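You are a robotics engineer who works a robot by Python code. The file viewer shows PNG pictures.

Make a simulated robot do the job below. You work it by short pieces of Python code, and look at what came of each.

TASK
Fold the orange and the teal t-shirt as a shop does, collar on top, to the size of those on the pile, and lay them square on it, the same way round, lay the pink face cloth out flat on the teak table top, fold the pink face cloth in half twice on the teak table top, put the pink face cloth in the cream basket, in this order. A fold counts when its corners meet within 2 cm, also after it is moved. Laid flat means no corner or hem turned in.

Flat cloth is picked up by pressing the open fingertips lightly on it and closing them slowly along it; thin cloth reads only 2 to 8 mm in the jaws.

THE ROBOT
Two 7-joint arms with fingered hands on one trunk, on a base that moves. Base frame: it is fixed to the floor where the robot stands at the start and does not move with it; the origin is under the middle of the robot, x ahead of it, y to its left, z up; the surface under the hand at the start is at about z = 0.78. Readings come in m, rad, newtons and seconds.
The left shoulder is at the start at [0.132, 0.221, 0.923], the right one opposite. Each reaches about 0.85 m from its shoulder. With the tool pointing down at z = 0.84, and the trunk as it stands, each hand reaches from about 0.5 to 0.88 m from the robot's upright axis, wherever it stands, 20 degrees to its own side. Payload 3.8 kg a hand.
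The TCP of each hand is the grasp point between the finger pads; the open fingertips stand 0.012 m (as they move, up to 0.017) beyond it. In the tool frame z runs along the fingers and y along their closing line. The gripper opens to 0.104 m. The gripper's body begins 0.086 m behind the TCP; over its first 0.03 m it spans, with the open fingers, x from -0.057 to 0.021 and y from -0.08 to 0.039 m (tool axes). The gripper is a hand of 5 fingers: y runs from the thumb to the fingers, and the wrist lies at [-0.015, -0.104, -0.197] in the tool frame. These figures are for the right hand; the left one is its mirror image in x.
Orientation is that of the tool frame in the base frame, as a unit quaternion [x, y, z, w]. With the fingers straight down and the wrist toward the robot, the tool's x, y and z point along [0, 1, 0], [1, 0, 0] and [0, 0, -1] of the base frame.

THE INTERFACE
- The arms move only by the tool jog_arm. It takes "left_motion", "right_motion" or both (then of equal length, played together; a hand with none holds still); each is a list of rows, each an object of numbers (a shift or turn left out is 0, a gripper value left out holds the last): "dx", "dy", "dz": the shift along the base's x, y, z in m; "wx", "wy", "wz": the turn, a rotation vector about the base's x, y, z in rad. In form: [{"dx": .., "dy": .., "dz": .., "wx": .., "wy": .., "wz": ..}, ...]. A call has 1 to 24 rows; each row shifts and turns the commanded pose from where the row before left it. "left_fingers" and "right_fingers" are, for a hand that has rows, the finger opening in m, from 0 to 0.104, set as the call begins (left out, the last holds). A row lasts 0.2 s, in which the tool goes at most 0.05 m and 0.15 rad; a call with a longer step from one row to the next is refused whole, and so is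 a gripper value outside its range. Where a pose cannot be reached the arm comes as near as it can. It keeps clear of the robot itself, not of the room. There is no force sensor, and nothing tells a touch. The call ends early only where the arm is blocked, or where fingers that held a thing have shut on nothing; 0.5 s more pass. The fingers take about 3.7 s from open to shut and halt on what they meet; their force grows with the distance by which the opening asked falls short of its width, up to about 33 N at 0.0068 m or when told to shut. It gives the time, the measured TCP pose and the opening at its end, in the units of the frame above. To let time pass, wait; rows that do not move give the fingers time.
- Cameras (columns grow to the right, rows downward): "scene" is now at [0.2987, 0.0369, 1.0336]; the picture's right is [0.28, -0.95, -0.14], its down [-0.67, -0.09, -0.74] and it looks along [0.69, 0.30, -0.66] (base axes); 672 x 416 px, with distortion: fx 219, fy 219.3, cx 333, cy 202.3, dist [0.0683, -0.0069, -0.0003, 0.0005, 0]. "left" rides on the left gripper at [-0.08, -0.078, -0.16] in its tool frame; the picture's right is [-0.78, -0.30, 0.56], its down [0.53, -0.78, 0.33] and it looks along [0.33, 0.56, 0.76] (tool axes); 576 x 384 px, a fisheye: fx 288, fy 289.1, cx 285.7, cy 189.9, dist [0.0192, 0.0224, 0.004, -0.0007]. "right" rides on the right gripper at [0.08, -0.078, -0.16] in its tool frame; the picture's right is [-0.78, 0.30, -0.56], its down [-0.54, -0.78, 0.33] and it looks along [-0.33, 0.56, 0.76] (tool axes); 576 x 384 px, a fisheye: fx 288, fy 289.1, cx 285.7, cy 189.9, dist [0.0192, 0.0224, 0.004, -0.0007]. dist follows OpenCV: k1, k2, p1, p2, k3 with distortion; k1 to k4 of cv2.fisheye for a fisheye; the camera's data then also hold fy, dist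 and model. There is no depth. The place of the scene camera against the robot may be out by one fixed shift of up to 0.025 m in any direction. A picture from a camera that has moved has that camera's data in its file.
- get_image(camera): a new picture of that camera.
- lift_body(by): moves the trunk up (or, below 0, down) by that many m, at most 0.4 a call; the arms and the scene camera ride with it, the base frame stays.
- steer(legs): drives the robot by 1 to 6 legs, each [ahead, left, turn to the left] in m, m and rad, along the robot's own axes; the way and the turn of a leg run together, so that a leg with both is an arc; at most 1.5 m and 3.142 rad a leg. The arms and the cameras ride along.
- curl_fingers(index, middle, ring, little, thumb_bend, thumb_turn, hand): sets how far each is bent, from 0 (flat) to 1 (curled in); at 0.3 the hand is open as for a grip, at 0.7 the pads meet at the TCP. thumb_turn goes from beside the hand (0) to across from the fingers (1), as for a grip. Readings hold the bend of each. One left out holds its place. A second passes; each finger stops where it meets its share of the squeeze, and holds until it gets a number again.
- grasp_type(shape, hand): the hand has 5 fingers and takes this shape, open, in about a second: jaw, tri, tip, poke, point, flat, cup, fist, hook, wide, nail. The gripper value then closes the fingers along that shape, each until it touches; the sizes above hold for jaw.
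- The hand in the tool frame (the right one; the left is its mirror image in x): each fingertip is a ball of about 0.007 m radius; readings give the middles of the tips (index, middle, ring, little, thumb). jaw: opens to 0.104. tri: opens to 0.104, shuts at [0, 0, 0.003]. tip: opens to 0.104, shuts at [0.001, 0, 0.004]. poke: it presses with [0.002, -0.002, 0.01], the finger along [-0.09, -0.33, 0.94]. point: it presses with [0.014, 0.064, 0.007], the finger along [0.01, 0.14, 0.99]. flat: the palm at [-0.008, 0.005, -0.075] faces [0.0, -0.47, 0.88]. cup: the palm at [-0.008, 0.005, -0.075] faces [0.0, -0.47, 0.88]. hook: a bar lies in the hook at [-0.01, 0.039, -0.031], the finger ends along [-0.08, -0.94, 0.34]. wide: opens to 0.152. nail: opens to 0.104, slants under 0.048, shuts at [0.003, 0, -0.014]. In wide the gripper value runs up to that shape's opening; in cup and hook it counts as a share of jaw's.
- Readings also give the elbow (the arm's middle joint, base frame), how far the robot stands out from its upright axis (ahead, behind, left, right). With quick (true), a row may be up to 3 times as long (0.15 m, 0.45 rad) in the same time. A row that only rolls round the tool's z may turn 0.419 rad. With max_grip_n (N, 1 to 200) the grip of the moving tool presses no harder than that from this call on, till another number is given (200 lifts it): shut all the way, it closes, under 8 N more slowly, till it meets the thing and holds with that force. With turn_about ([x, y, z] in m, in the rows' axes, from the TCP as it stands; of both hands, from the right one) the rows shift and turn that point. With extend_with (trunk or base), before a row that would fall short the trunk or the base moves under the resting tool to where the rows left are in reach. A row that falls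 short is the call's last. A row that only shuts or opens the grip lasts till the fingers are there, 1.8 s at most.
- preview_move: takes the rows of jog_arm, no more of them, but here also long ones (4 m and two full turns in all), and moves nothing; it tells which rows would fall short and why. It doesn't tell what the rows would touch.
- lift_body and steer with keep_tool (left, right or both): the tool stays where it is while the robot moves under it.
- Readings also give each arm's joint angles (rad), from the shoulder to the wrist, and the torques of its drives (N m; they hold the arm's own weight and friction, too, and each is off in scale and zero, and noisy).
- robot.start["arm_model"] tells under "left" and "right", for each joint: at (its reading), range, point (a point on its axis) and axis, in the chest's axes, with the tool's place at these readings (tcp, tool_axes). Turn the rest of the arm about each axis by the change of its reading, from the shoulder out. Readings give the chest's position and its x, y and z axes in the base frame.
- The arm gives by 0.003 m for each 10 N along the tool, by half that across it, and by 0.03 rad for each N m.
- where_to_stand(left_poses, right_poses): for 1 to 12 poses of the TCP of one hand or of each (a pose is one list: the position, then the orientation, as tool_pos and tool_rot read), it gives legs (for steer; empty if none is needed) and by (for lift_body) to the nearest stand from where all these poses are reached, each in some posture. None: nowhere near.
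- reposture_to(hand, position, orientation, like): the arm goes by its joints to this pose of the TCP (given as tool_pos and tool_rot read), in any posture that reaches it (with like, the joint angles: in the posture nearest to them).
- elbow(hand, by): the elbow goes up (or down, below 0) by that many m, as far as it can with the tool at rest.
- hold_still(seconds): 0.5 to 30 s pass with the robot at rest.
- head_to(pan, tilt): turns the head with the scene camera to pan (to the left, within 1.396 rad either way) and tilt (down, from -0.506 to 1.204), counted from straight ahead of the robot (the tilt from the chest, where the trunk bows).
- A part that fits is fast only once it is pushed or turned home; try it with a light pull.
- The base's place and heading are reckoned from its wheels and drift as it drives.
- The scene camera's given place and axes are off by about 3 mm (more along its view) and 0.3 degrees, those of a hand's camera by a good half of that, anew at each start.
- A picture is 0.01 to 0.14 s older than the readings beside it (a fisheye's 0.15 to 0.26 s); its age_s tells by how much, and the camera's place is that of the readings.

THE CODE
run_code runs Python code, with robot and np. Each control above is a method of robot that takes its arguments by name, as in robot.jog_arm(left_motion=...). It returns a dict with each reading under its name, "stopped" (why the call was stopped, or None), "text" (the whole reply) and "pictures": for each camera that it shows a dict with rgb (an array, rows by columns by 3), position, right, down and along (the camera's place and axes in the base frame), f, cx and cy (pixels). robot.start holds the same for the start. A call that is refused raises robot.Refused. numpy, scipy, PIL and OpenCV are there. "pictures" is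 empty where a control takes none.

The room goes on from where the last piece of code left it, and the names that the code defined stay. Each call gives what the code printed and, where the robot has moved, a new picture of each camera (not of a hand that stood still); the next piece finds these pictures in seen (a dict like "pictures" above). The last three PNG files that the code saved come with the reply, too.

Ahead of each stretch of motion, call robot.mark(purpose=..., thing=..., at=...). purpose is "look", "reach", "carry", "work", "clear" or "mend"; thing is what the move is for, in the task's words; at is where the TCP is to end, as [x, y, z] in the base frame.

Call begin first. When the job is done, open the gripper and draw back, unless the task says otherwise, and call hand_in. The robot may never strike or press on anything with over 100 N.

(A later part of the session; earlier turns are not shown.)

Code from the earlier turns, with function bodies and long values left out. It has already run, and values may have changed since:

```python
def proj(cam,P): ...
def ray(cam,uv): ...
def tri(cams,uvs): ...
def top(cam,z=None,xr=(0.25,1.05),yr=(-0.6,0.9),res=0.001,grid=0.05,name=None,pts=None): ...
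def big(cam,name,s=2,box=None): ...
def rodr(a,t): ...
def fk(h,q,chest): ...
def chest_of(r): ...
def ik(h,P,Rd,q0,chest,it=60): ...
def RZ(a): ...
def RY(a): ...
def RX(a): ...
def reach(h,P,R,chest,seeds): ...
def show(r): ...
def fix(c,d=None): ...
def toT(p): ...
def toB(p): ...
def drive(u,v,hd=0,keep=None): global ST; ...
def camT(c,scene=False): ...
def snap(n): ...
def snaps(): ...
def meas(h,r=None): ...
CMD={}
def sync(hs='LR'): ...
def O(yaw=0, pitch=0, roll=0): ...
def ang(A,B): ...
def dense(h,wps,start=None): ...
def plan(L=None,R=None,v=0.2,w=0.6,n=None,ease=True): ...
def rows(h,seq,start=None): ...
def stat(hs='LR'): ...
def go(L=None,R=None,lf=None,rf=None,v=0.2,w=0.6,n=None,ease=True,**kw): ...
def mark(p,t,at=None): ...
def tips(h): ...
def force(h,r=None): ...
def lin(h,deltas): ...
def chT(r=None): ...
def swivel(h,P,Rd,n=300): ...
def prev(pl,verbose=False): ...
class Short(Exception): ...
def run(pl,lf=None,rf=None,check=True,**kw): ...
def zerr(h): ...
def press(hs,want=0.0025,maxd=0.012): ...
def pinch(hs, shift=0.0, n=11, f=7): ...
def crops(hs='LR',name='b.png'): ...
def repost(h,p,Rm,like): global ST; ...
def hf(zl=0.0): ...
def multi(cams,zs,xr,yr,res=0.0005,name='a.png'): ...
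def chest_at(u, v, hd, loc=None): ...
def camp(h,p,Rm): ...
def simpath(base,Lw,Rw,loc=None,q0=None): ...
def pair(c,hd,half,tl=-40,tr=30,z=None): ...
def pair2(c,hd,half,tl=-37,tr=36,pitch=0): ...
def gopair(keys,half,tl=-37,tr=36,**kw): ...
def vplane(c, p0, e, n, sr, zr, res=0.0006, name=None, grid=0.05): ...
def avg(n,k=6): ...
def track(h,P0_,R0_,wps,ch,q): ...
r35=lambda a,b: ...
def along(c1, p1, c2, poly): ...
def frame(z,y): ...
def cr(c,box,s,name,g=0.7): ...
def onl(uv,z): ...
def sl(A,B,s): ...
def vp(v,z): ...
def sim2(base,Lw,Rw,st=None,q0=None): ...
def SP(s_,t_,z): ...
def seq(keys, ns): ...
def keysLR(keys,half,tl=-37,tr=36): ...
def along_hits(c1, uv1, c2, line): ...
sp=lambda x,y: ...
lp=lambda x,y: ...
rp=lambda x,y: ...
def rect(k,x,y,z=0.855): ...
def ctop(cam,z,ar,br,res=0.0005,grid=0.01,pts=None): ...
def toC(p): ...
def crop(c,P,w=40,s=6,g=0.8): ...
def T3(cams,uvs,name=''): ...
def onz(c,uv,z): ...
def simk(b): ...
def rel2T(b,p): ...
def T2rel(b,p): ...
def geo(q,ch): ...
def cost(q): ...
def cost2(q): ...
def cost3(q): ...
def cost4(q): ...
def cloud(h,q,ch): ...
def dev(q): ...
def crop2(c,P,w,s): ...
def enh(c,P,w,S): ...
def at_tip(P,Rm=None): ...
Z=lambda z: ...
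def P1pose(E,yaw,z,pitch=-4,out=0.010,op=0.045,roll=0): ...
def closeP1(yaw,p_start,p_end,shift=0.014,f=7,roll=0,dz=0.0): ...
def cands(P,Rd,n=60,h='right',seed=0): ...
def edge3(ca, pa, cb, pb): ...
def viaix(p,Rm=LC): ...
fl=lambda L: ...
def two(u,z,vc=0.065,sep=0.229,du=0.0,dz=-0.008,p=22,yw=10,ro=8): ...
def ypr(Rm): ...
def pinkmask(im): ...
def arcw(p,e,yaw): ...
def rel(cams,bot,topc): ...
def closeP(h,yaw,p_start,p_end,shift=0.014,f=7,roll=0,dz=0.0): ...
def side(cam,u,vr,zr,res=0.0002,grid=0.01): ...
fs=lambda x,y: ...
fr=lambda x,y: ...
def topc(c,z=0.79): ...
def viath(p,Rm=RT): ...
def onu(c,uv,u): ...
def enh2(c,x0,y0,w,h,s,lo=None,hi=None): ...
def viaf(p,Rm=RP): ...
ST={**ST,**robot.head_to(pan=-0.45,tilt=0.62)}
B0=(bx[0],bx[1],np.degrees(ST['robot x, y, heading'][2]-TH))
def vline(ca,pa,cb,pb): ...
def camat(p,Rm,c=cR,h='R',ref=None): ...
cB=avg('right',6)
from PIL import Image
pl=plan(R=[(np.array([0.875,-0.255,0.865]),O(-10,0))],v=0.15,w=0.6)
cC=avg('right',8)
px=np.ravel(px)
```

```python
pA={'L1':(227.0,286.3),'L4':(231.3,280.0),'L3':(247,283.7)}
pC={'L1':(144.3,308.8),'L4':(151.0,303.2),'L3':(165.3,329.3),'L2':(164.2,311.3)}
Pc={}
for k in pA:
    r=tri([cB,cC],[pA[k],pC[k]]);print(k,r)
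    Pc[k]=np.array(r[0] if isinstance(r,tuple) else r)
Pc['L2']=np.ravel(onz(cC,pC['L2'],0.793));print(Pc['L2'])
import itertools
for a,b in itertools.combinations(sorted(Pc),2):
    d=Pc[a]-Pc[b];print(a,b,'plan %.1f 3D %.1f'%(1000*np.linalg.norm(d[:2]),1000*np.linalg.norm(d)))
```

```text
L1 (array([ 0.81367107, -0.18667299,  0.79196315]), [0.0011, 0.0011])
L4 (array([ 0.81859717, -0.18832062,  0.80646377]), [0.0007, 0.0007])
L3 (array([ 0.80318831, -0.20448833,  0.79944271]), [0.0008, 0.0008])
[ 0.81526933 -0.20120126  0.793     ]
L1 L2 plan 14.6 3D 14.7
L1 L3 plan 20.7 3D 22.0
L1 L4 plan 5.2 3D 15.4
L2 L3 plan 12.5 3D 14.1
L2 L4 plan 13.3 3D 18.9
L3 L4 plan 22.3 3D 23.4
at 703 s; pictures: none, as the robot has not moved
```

```python
mark('mend','pink face cloth',np.array([0.872,-0.248,0.808]))
go(R=[(np.array([0.88,-0.273,0.83]),O(-8,0)),(np.array([0.88,-0.275,0.8115]),O(-8,0))],v=0.08,w=0.5)
print(zerr('R'),np.round(tips('R'),4))
cD=avg('right',6)
Image.fromarray(np.clip(cD['rgb'],0,255).astype(np.uint8)).resize((1152,768),Image.LANCZOS).save('r_now.png')
```

```text
R [ 0.8813 -0.2756  0.8112] err mm [ 1.3 -0.6 -0.3] deg 0.2 gap 0.0151 elb [ 0.45 -0.25  1.06] q [ 1.46  1.03 -1.41  1.03  1.37 -0.77  0.2 ] tq [19.44, 2.76, 6.7, 0.28, -0.13, 0.95, 0.05]
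-0.000300000000000078 [[ 0.8956 -0.2716  0.8063]
 [ 0.893  -0.2883  0.8074]
 [ 0.8914 -0.3041  0.8115]
 [ 0.8923 -0.3209  0.824 ]
 [ 0.8672 -0.2731  0.8086]]
at 704 s; pictures: scene, right, r_now.png
```

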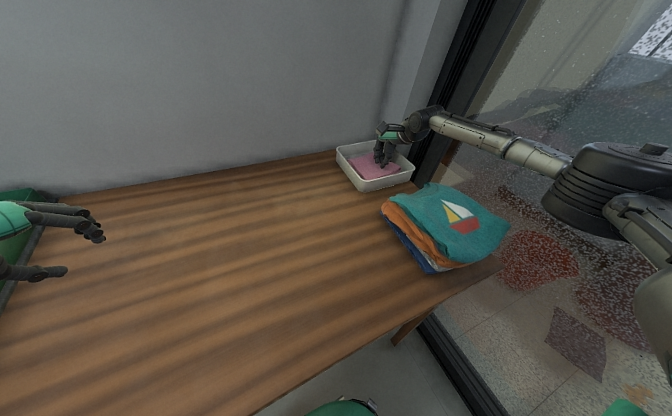

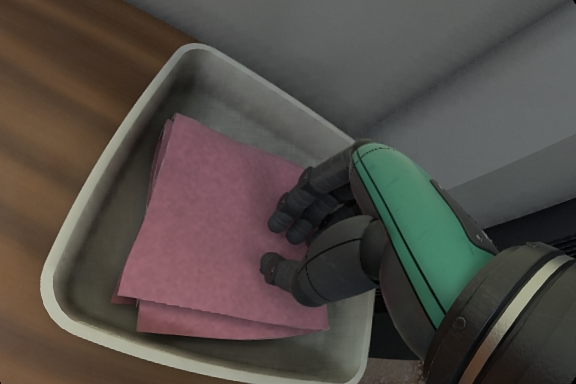

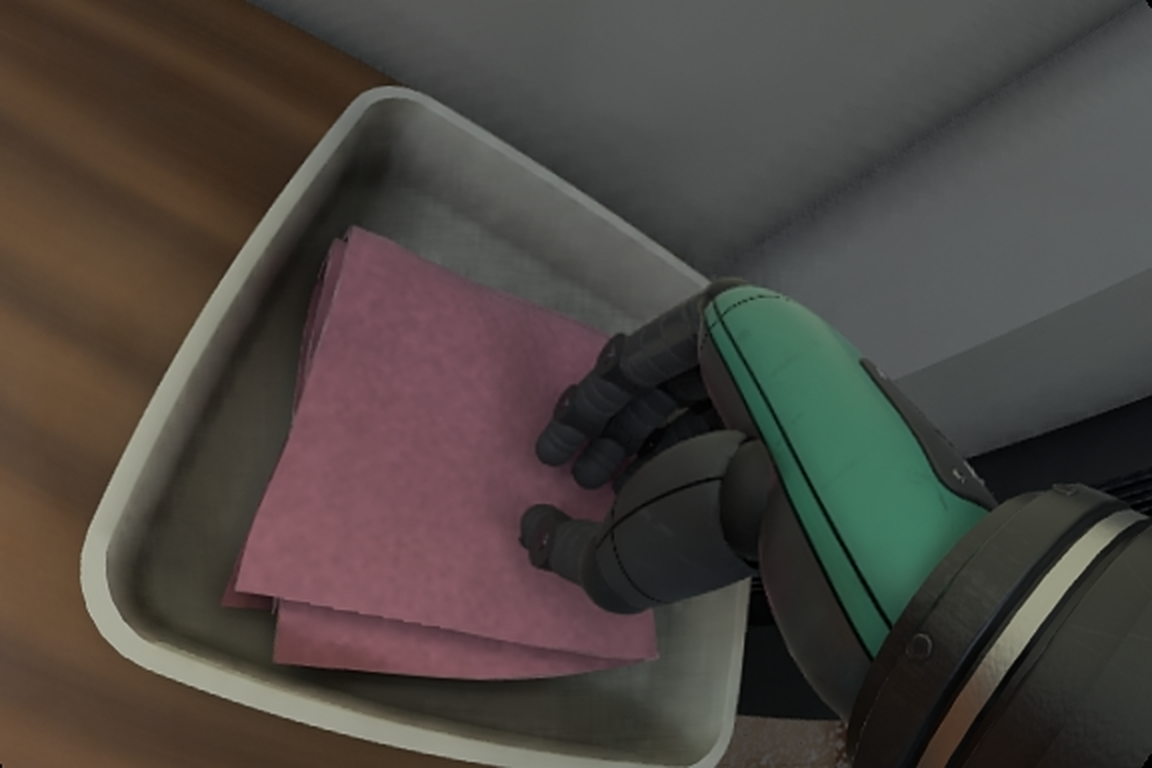

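```python
go(R=[(np.array([0.88,-0.275,0.8075]),O(-8,4))],v=0.05,w=0.4)
print(zerr('R'),np.round(tips('R'),4))
press('R',want=0.0016,maxd=0.005)
print(zerr('R'),np.round(tips('R'),4), CMD['R'][0])
```

```text
R [ 0.8807 -0.2755  0.8082] err mm [ 0.7 -0.5  0.7] deg 0.1 gap 0.013 elb [ 0.44 -0.25  1.06] q [ 1.43  1.07 -1.41  1.1   1.32 -0.68  0.26] tq [16.63, 2.94, 6.46, 0.21, -0.02, 0.75, 0.02]
0.0007000000000000339 [[ 0.8953 -0.2715  0.8043]
 [ 0.8927 -0.2882  0.8054]
 [ 0.8907 -0.304   0.8095]
 [ 0.8907 -0.3207  0.8221]
 [ 0.8668 -0.273   0.8046]]
R [ 0.8807 -0.2755  0.8082] err mm [ 0.7 -0.5  0.7] deg 0.1 gap 0.013 elb [ 0.44 -0.25  1.06] q [ 1.43  1.07 -1.41  1.1   1.32 -0.68  0.26] tq [16.63, 2.94, 6.46, 0.21, -0.02, 0.75, 0.02]
0.0007000000000000339 [[ 0.8953 -0.2715  0.8043]
 [ 0.8927 -0.2882  0.8054]
 [ 0.8907 -0.304   0.8095]
 [ 0.8907 -0.3207  0.8221]
 [ 0.8668 -0.273   0.8046]] [ 0.88   -0.275   0.8075]
at 705 s; pictures: scene, right
```

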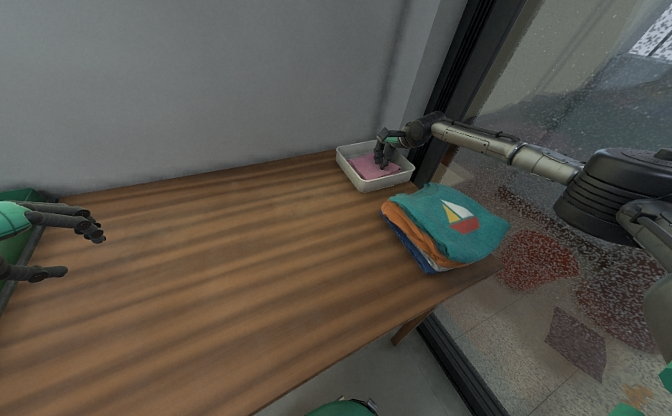

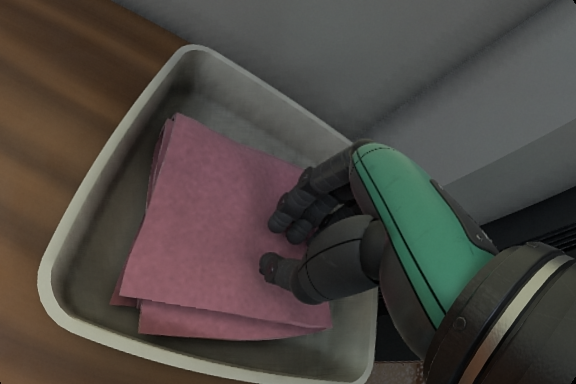

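```python
go(R=[(np.array([0.8735,-0.259,0.8075]),O(-18,4))],v=0.03,w=0.25)
cE=avg('right',6)
Image.fromarray(np.clip(cE['rgb'],0,255).astype(np.uint8)).resize((1152,768),Image.LANCZOS).save('r_now.png')
t=top(cE,z=0.797,xr=(0.76,1.02),yr=(-0.38,-0.12),res=0.0003,grid=0.02,name='a3.png')
print(cE['position'])
```

```text
R [ 0.8741 -0.2599  0.808 ] err mm [ 0.6 -0.9  0.5] deg 0.2 gap 0.0169 elb [ 0.44 -0.26  1.06] q [ 1.44  1.09 -1.44  1.24  1.04 -0.77  0.69] tq [17.94, 1.82, 6.94, 0.4, -0.06, 0.53, 0.05]
[ 0.81539155 -0.15606739  0.962     ]
at 707 s; pictures: scene, right, r_now.png, a3.png
```

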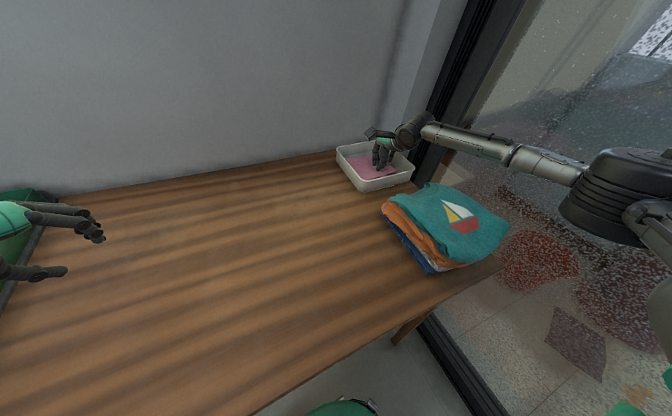

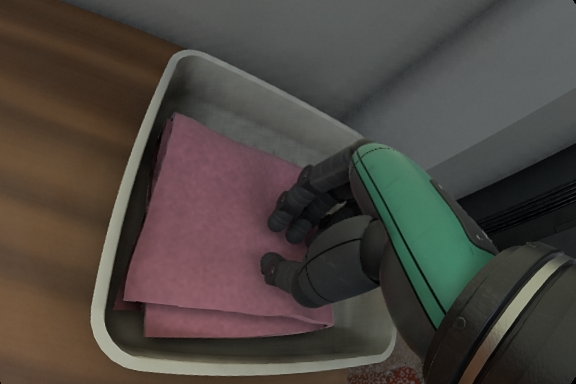

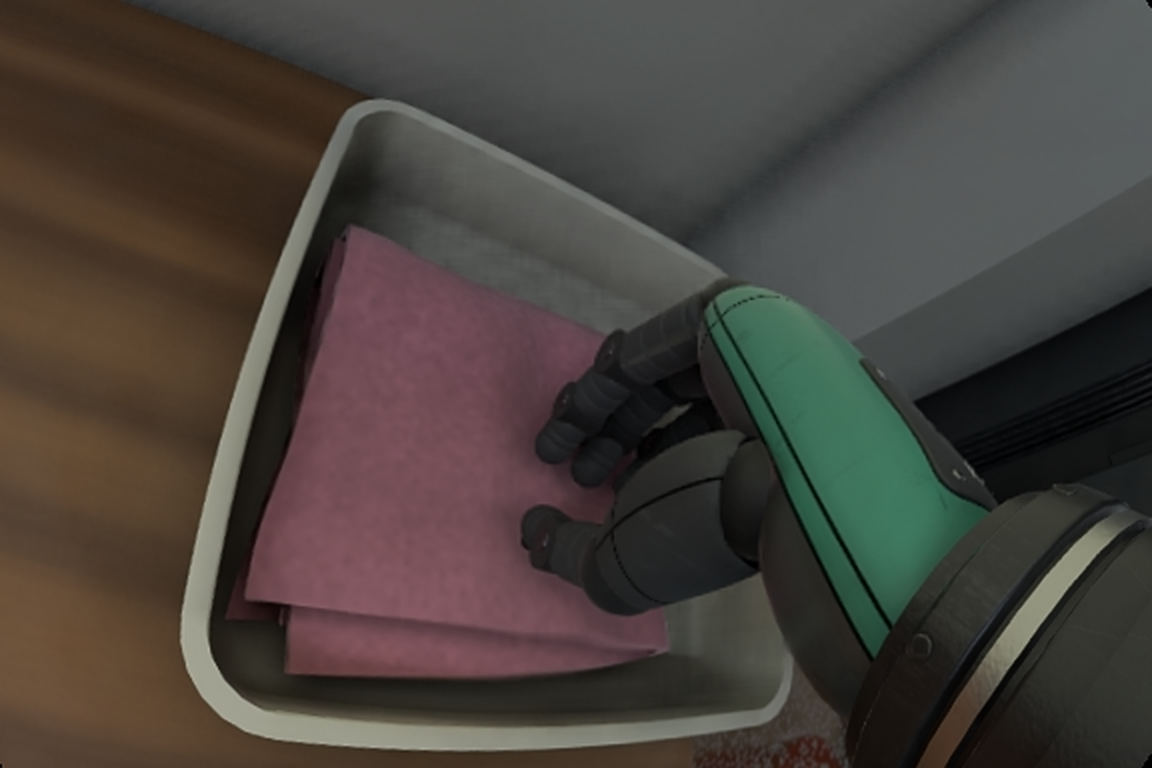

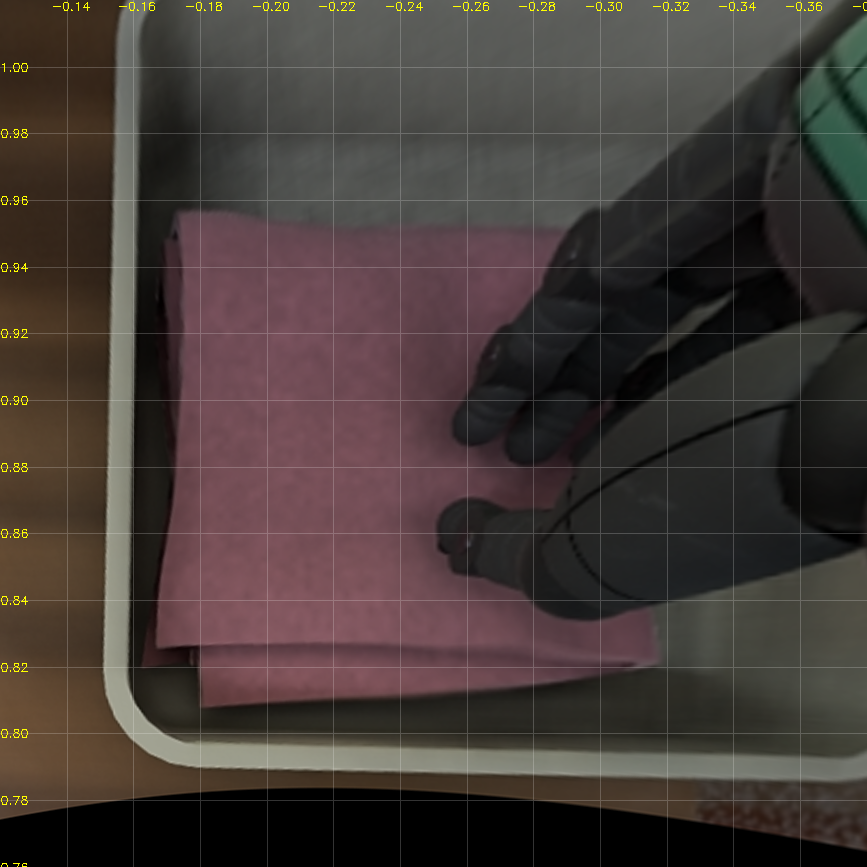

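```python
go(R=[(np.array([0.8735,-0.248,0.8075]),O(-20.5,4))],v=0.02,w=0.2)
cF=avg('right',8)
Image.fromarray(np.clip(cF['rgb']*1.5,0,255).astype(np.uint8)).resize((1152,768),Image.LANCZOS).save('r_now.png')
t=top(cF,z=0.797,xr=(0.76,1.02),yr=(-0.38,-0.12),res=0.0003,grid=0.02,name='a3.png')
Image.fromarray(enh2(cF,90,260,100,90,11)).save('a1.png')
print(cF['position'])
```

```text
R [ 0.8747 -0.2491  0.8079] err mm [ 1.2 -1.1  0.4] deg 0.2 gap 0.0104 elb [ 0.44 -0.25  1.06] q [ 1.44  1.08 -1.44  1.27  0.98 -0.81  0.79] tq [18.64, 1.63, 6.8, 0.15, -0.23, 0.63, 0.07]
[ 0.81961492 -0.14308998  0.9619    ]
at 708 s; pictures: scene, right, r_now.png, a3.png, a1.png
```

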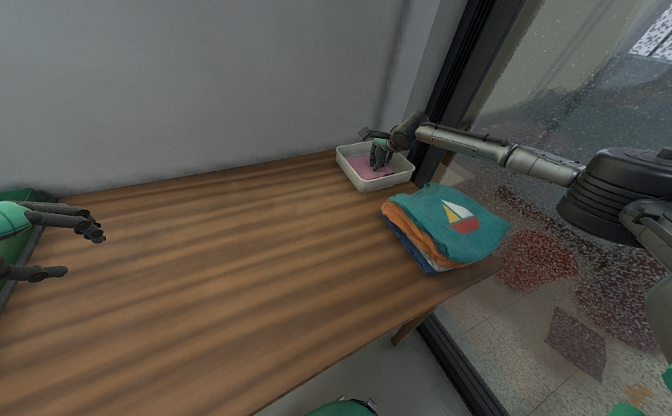

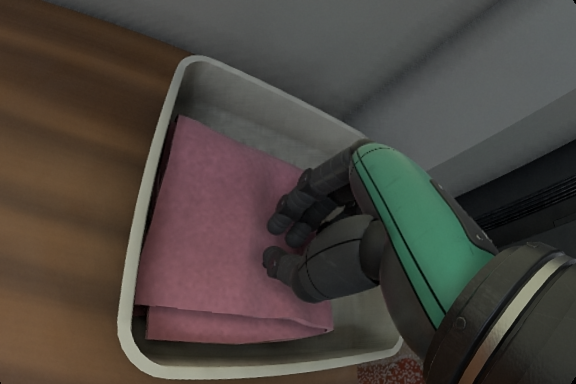

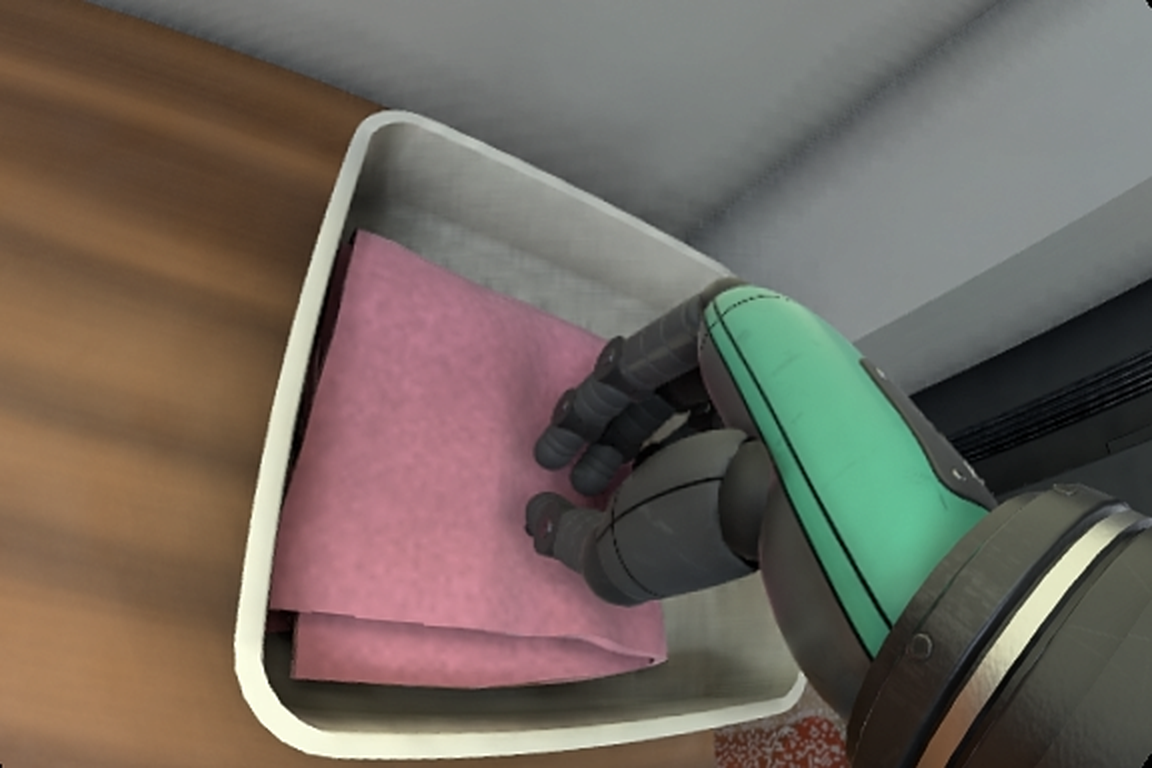

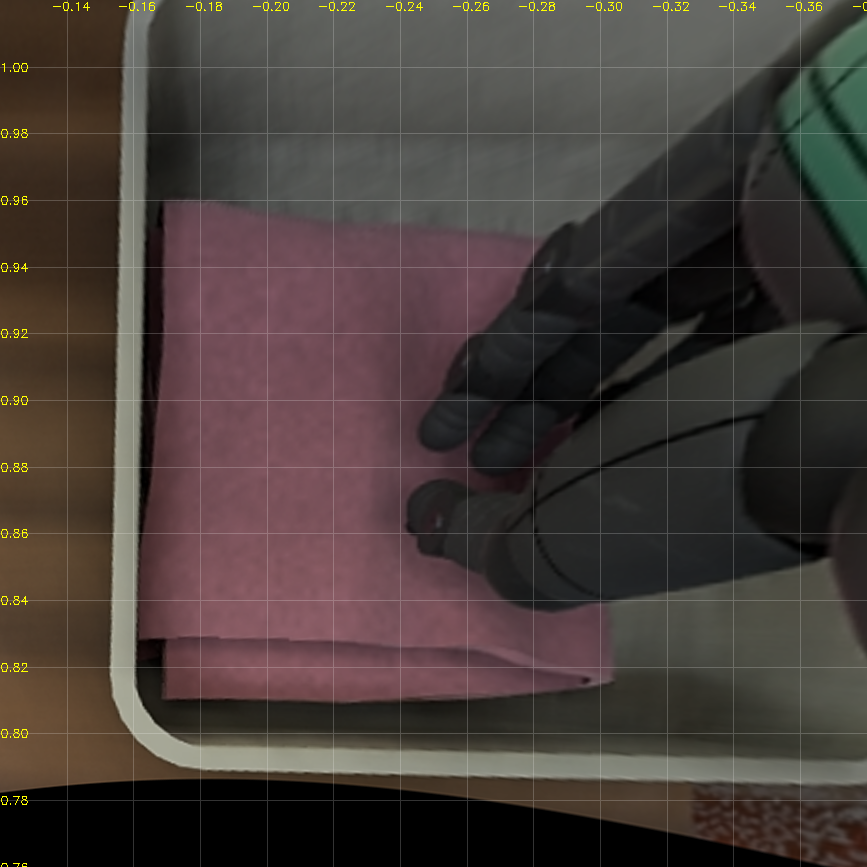

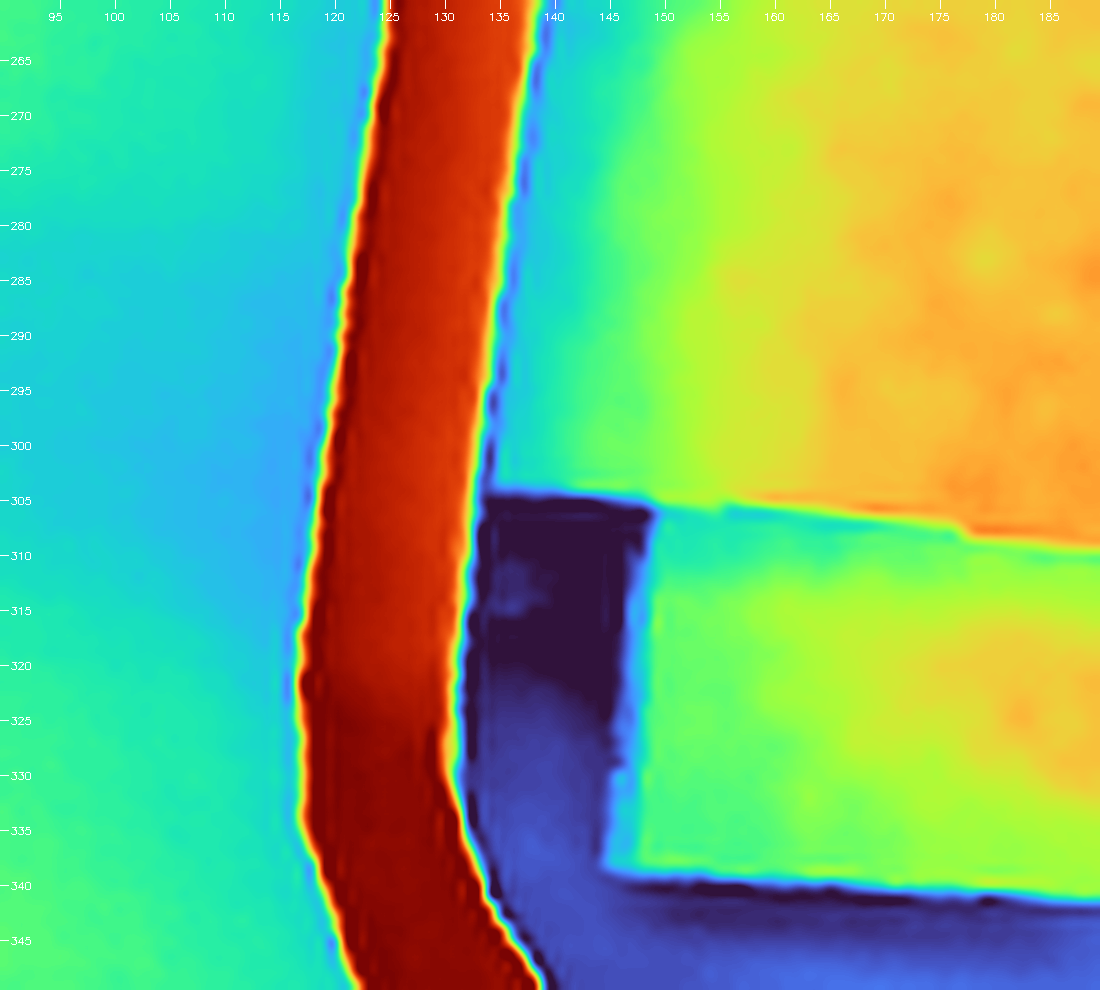

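```python
go(R=[(np.array([0.860,-0.2445,0.8075]),O(-21,4))],v=0.02,w=0.2)
cG=avg('right',8)
Image.fromarray(np.clip(cG['rgb']*1.5,0,255).astype(np.uint8)).resize((1152,768),Image.LANCZOS).save('r_now.png')
t=top(cG,z=0.80,xr=(0.78,0.92),yr=(-0.28,-0.14),res=0.00015,grid=0.01,name='a3.png')
Image.fromarray(enh2(cG,100,260,100,90,11)).save('a1.png')
print(cG['position'])
```

```text
R [ 0.8614 -0.2451  0.808 ] err mm [ 1.4 -0.6  0.5] deg 0.2 gap 0.0103 elb [ 0.43 -0.26  1.06] q [ 1.42  1.13 -1.44  1.36  0.94 -0.83  0.85] tq [16.13, 2.75, 6.65, 0.41, -0.23, 0.38, 0.03]
[ 0.80685285 -0.13819309  0.9617    ]
at 709 s; pictures: scene, right, r_now.png, a3.png, a1.png
```

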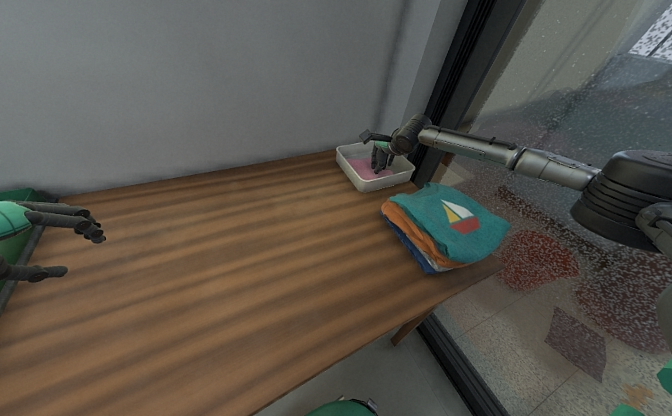

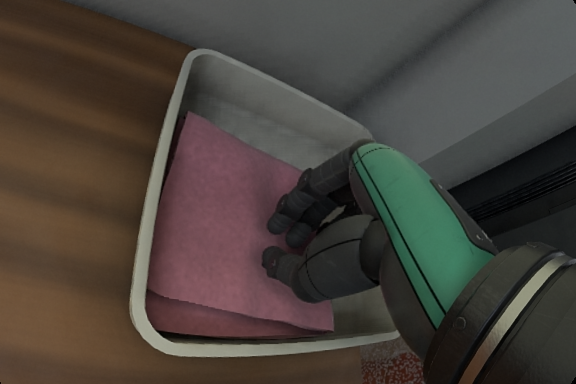

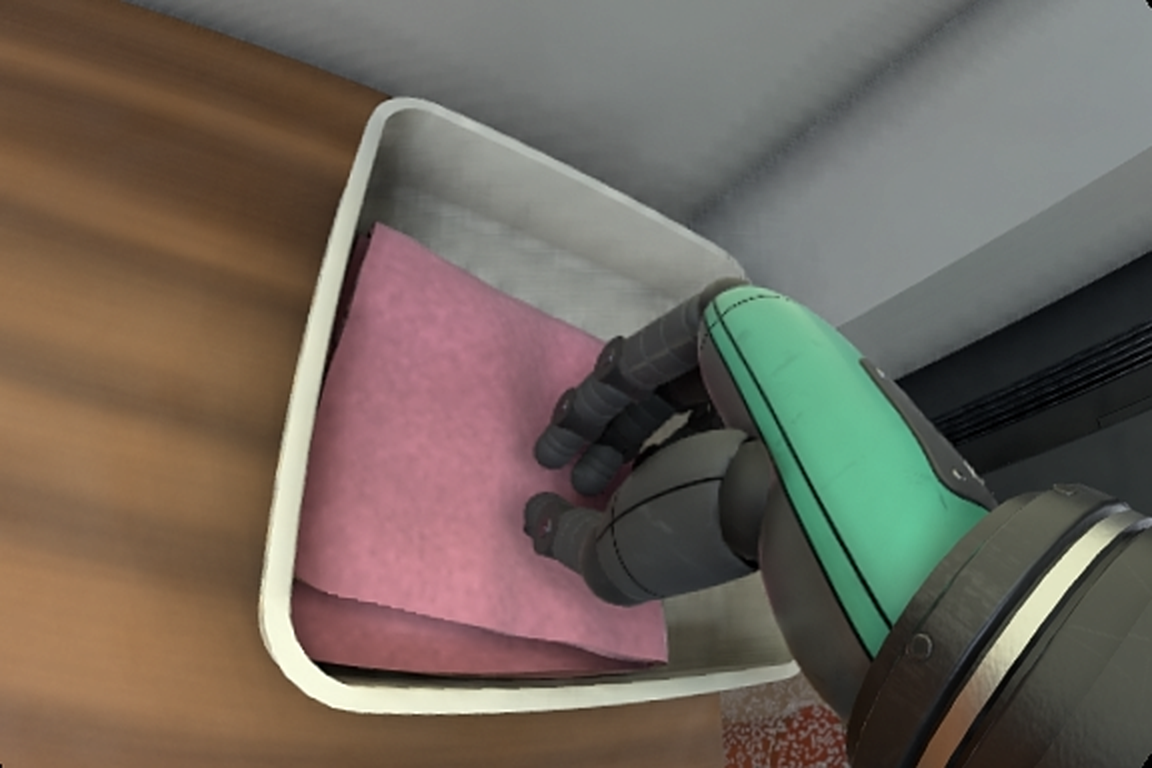

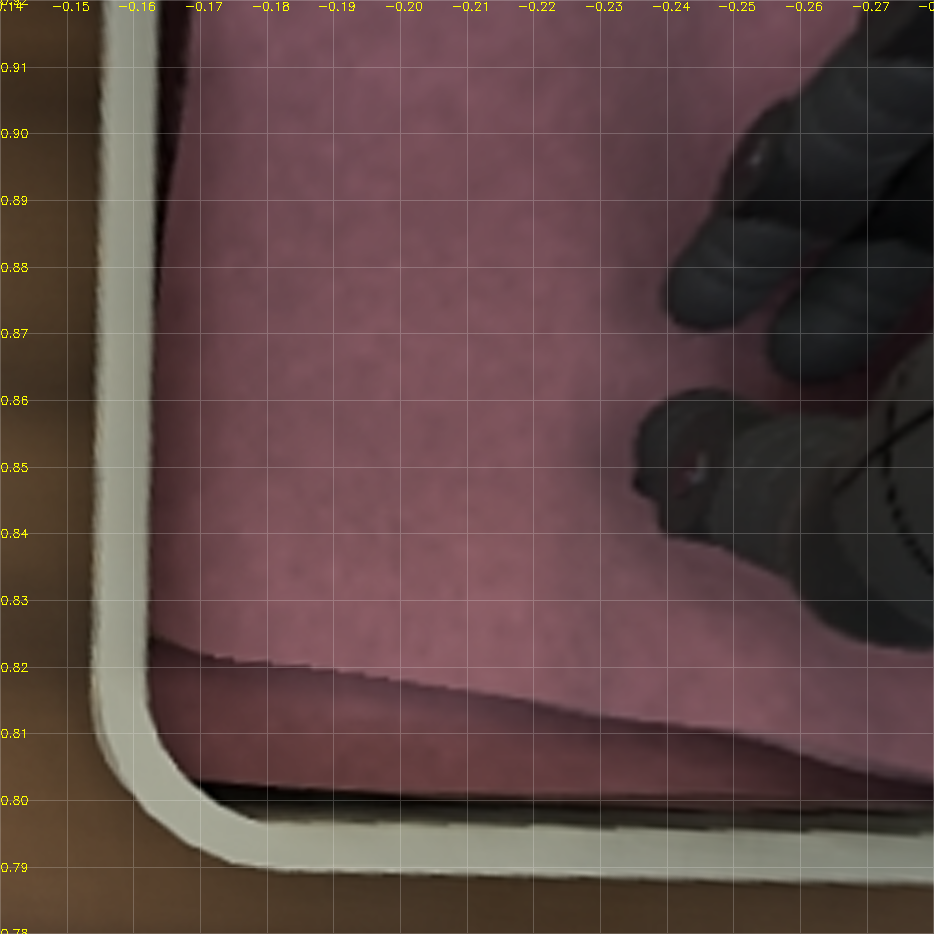

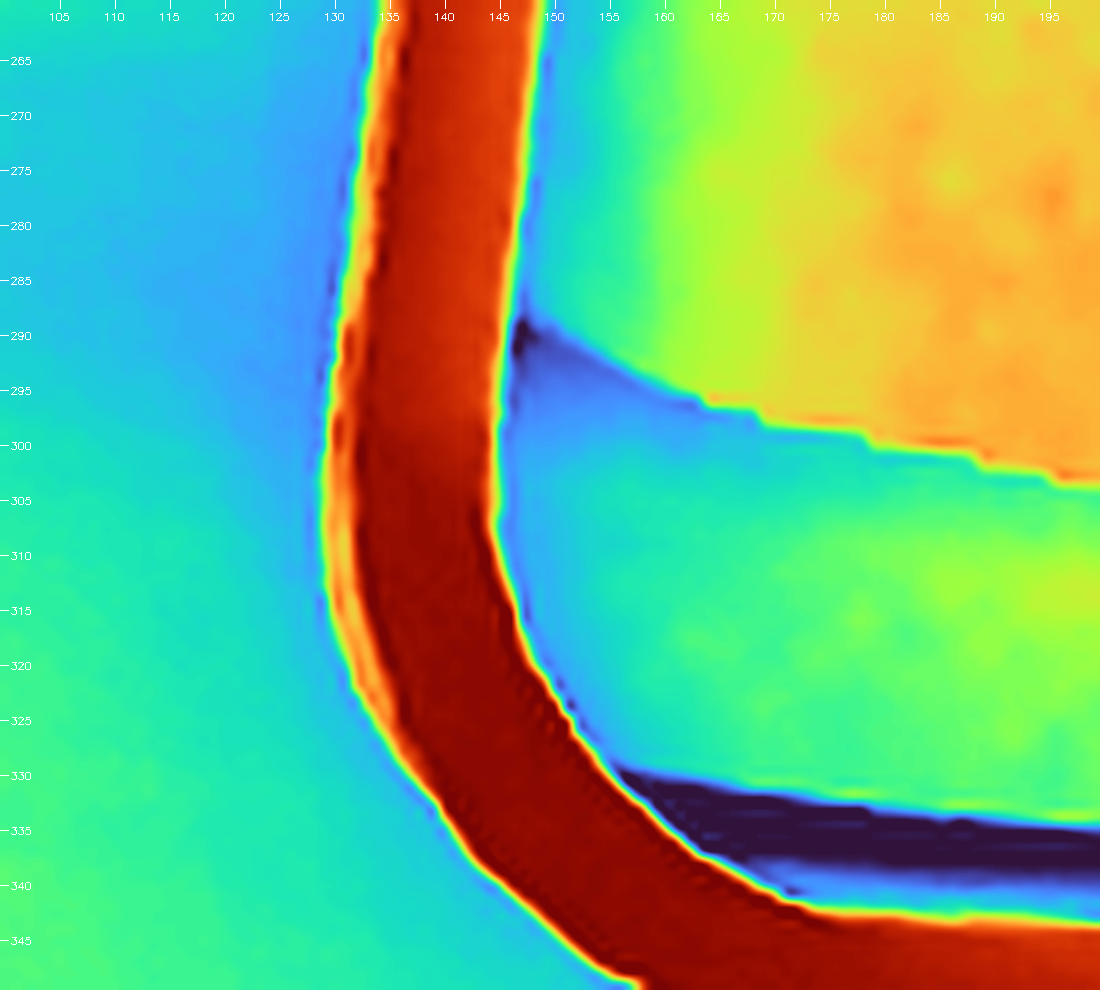

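```python
go(R=[(np.array([0.858,-0.259,0.8075]),O(-20,4))],v=0.025,w=0.2)
cH=avg('right',8)
Image.fromarray(np.clip(cH['rgb']*1.5,0,255).astype(np.uint8)).resize((1152,768),Image.LANCZOS).save('r_now.png')
t=top(cH,z=0.80,xr=(0.78,0.92),yr=(-0.28,-0.14),res=0.00015,grid=0.01,name='a3.png')
Image.fromarray(enh2(cH,100,260,100,90,11)).save('a1.png')
print(cH['position'])
```

```text
R [ 0.8591 -0.2587  0.8074] err mm [ 1.1  0.3 -0.1] deg 0.4 gap 0.0103 elb [ 0.42 -0.26  1.06] q [ 1.41  1.14 -1.43  1.33  0.98 -0.79  0.78] tq [15.93, 3.09, 6.99, 0.39, -0.24, 0.54, -0.03]
[ 0.80272369 -0.153012    0.9613    ]
at 711 s; pictures: scene, right, r_now.png, a3.png, a1.png
```

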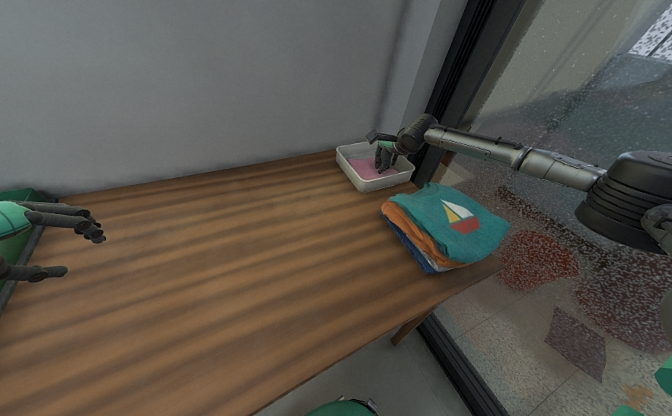

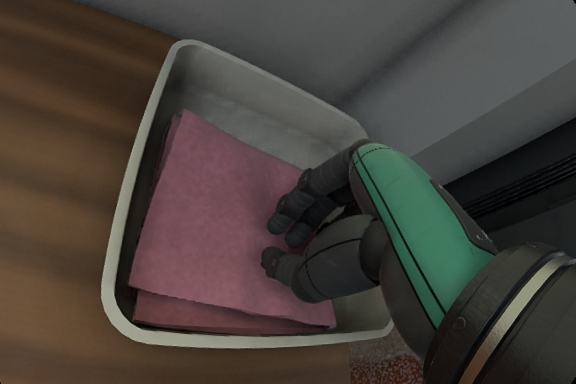

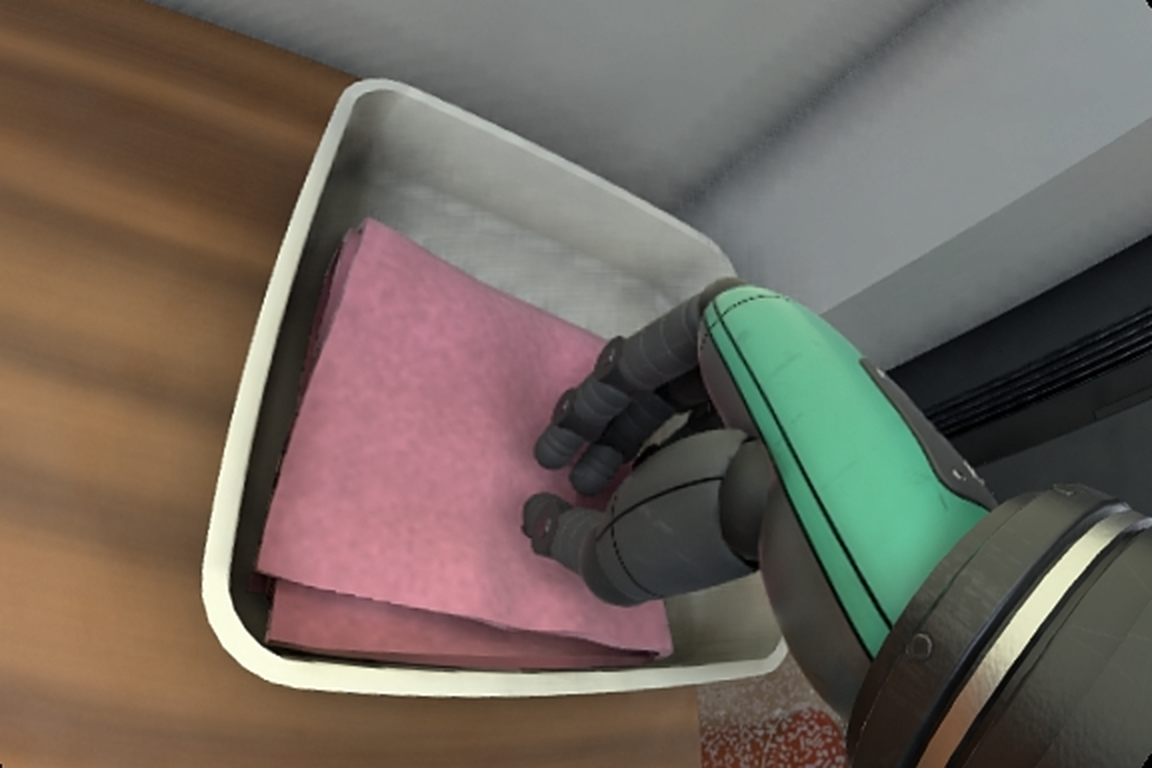

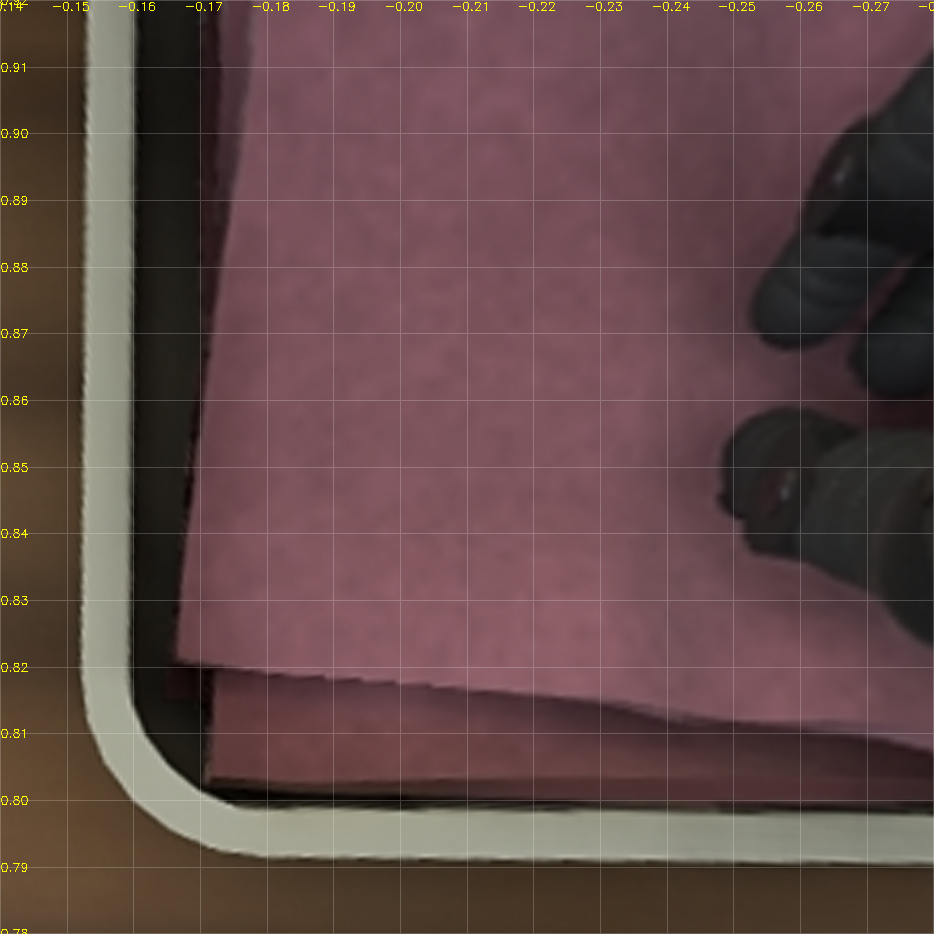

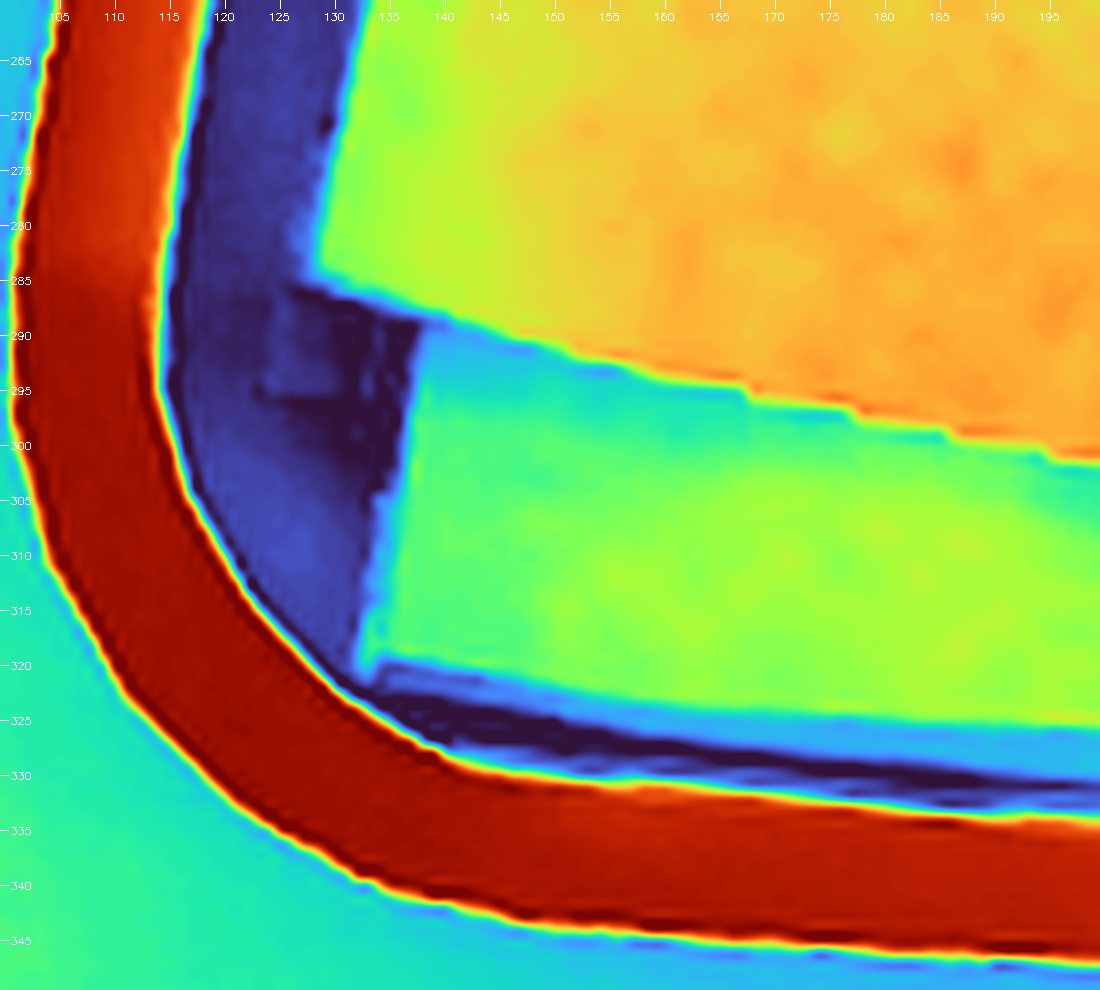

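```python
mark('clear','pink face cloth',np.array([0.862,-0.265,0.84]))
go(R=[(np.array([0.858,-0.259,0.818]),O(-20,4)),(np.array([0.862,-0.265,0.84]),O(-20,3))],v=0.05,w=0.3)
cI=avg('right',10)
Image.fromarray(np.clip(cI['rgb']*1.5,0,255).astype(np.uint8)).resize((1152,768),Image.LANCZOS).save('r_now.png')
t=top(cI,z=0.80,xr=(0.78,0.92),yr=(-0.28,-0.14),res=0.00015,grid=0.01,name='a3.png')
px=np.ravel(proj(cI,np.array([0.812,-0.17,0.80])));print(px)
Image.fromarray(enh2(cI,int(px[0])-30,int(px[1])-35,80,70,13)).save('a1.png')
print(cI['position'])
```

```text
R [ 0.8638 -0.2653  0.8401] err mm [ 1.8 -0.3  0.1] deg 0.3 gap 0.0149 elb [ 0.42 -0.26  1.08] q [ 1.51  1.15 -1.45  1.31  1.06 -0.85  0.7 ] tq [18.18, 2.15, 7.75, 0.45, -0.37, 0.87, 0.07]
[116.19762814 310.10901825]
[ 0.80969297 -0.1603774   0.9952    ]
at 712 s; pictures: scene, right, r_now.png, a3.png, a1.png
```

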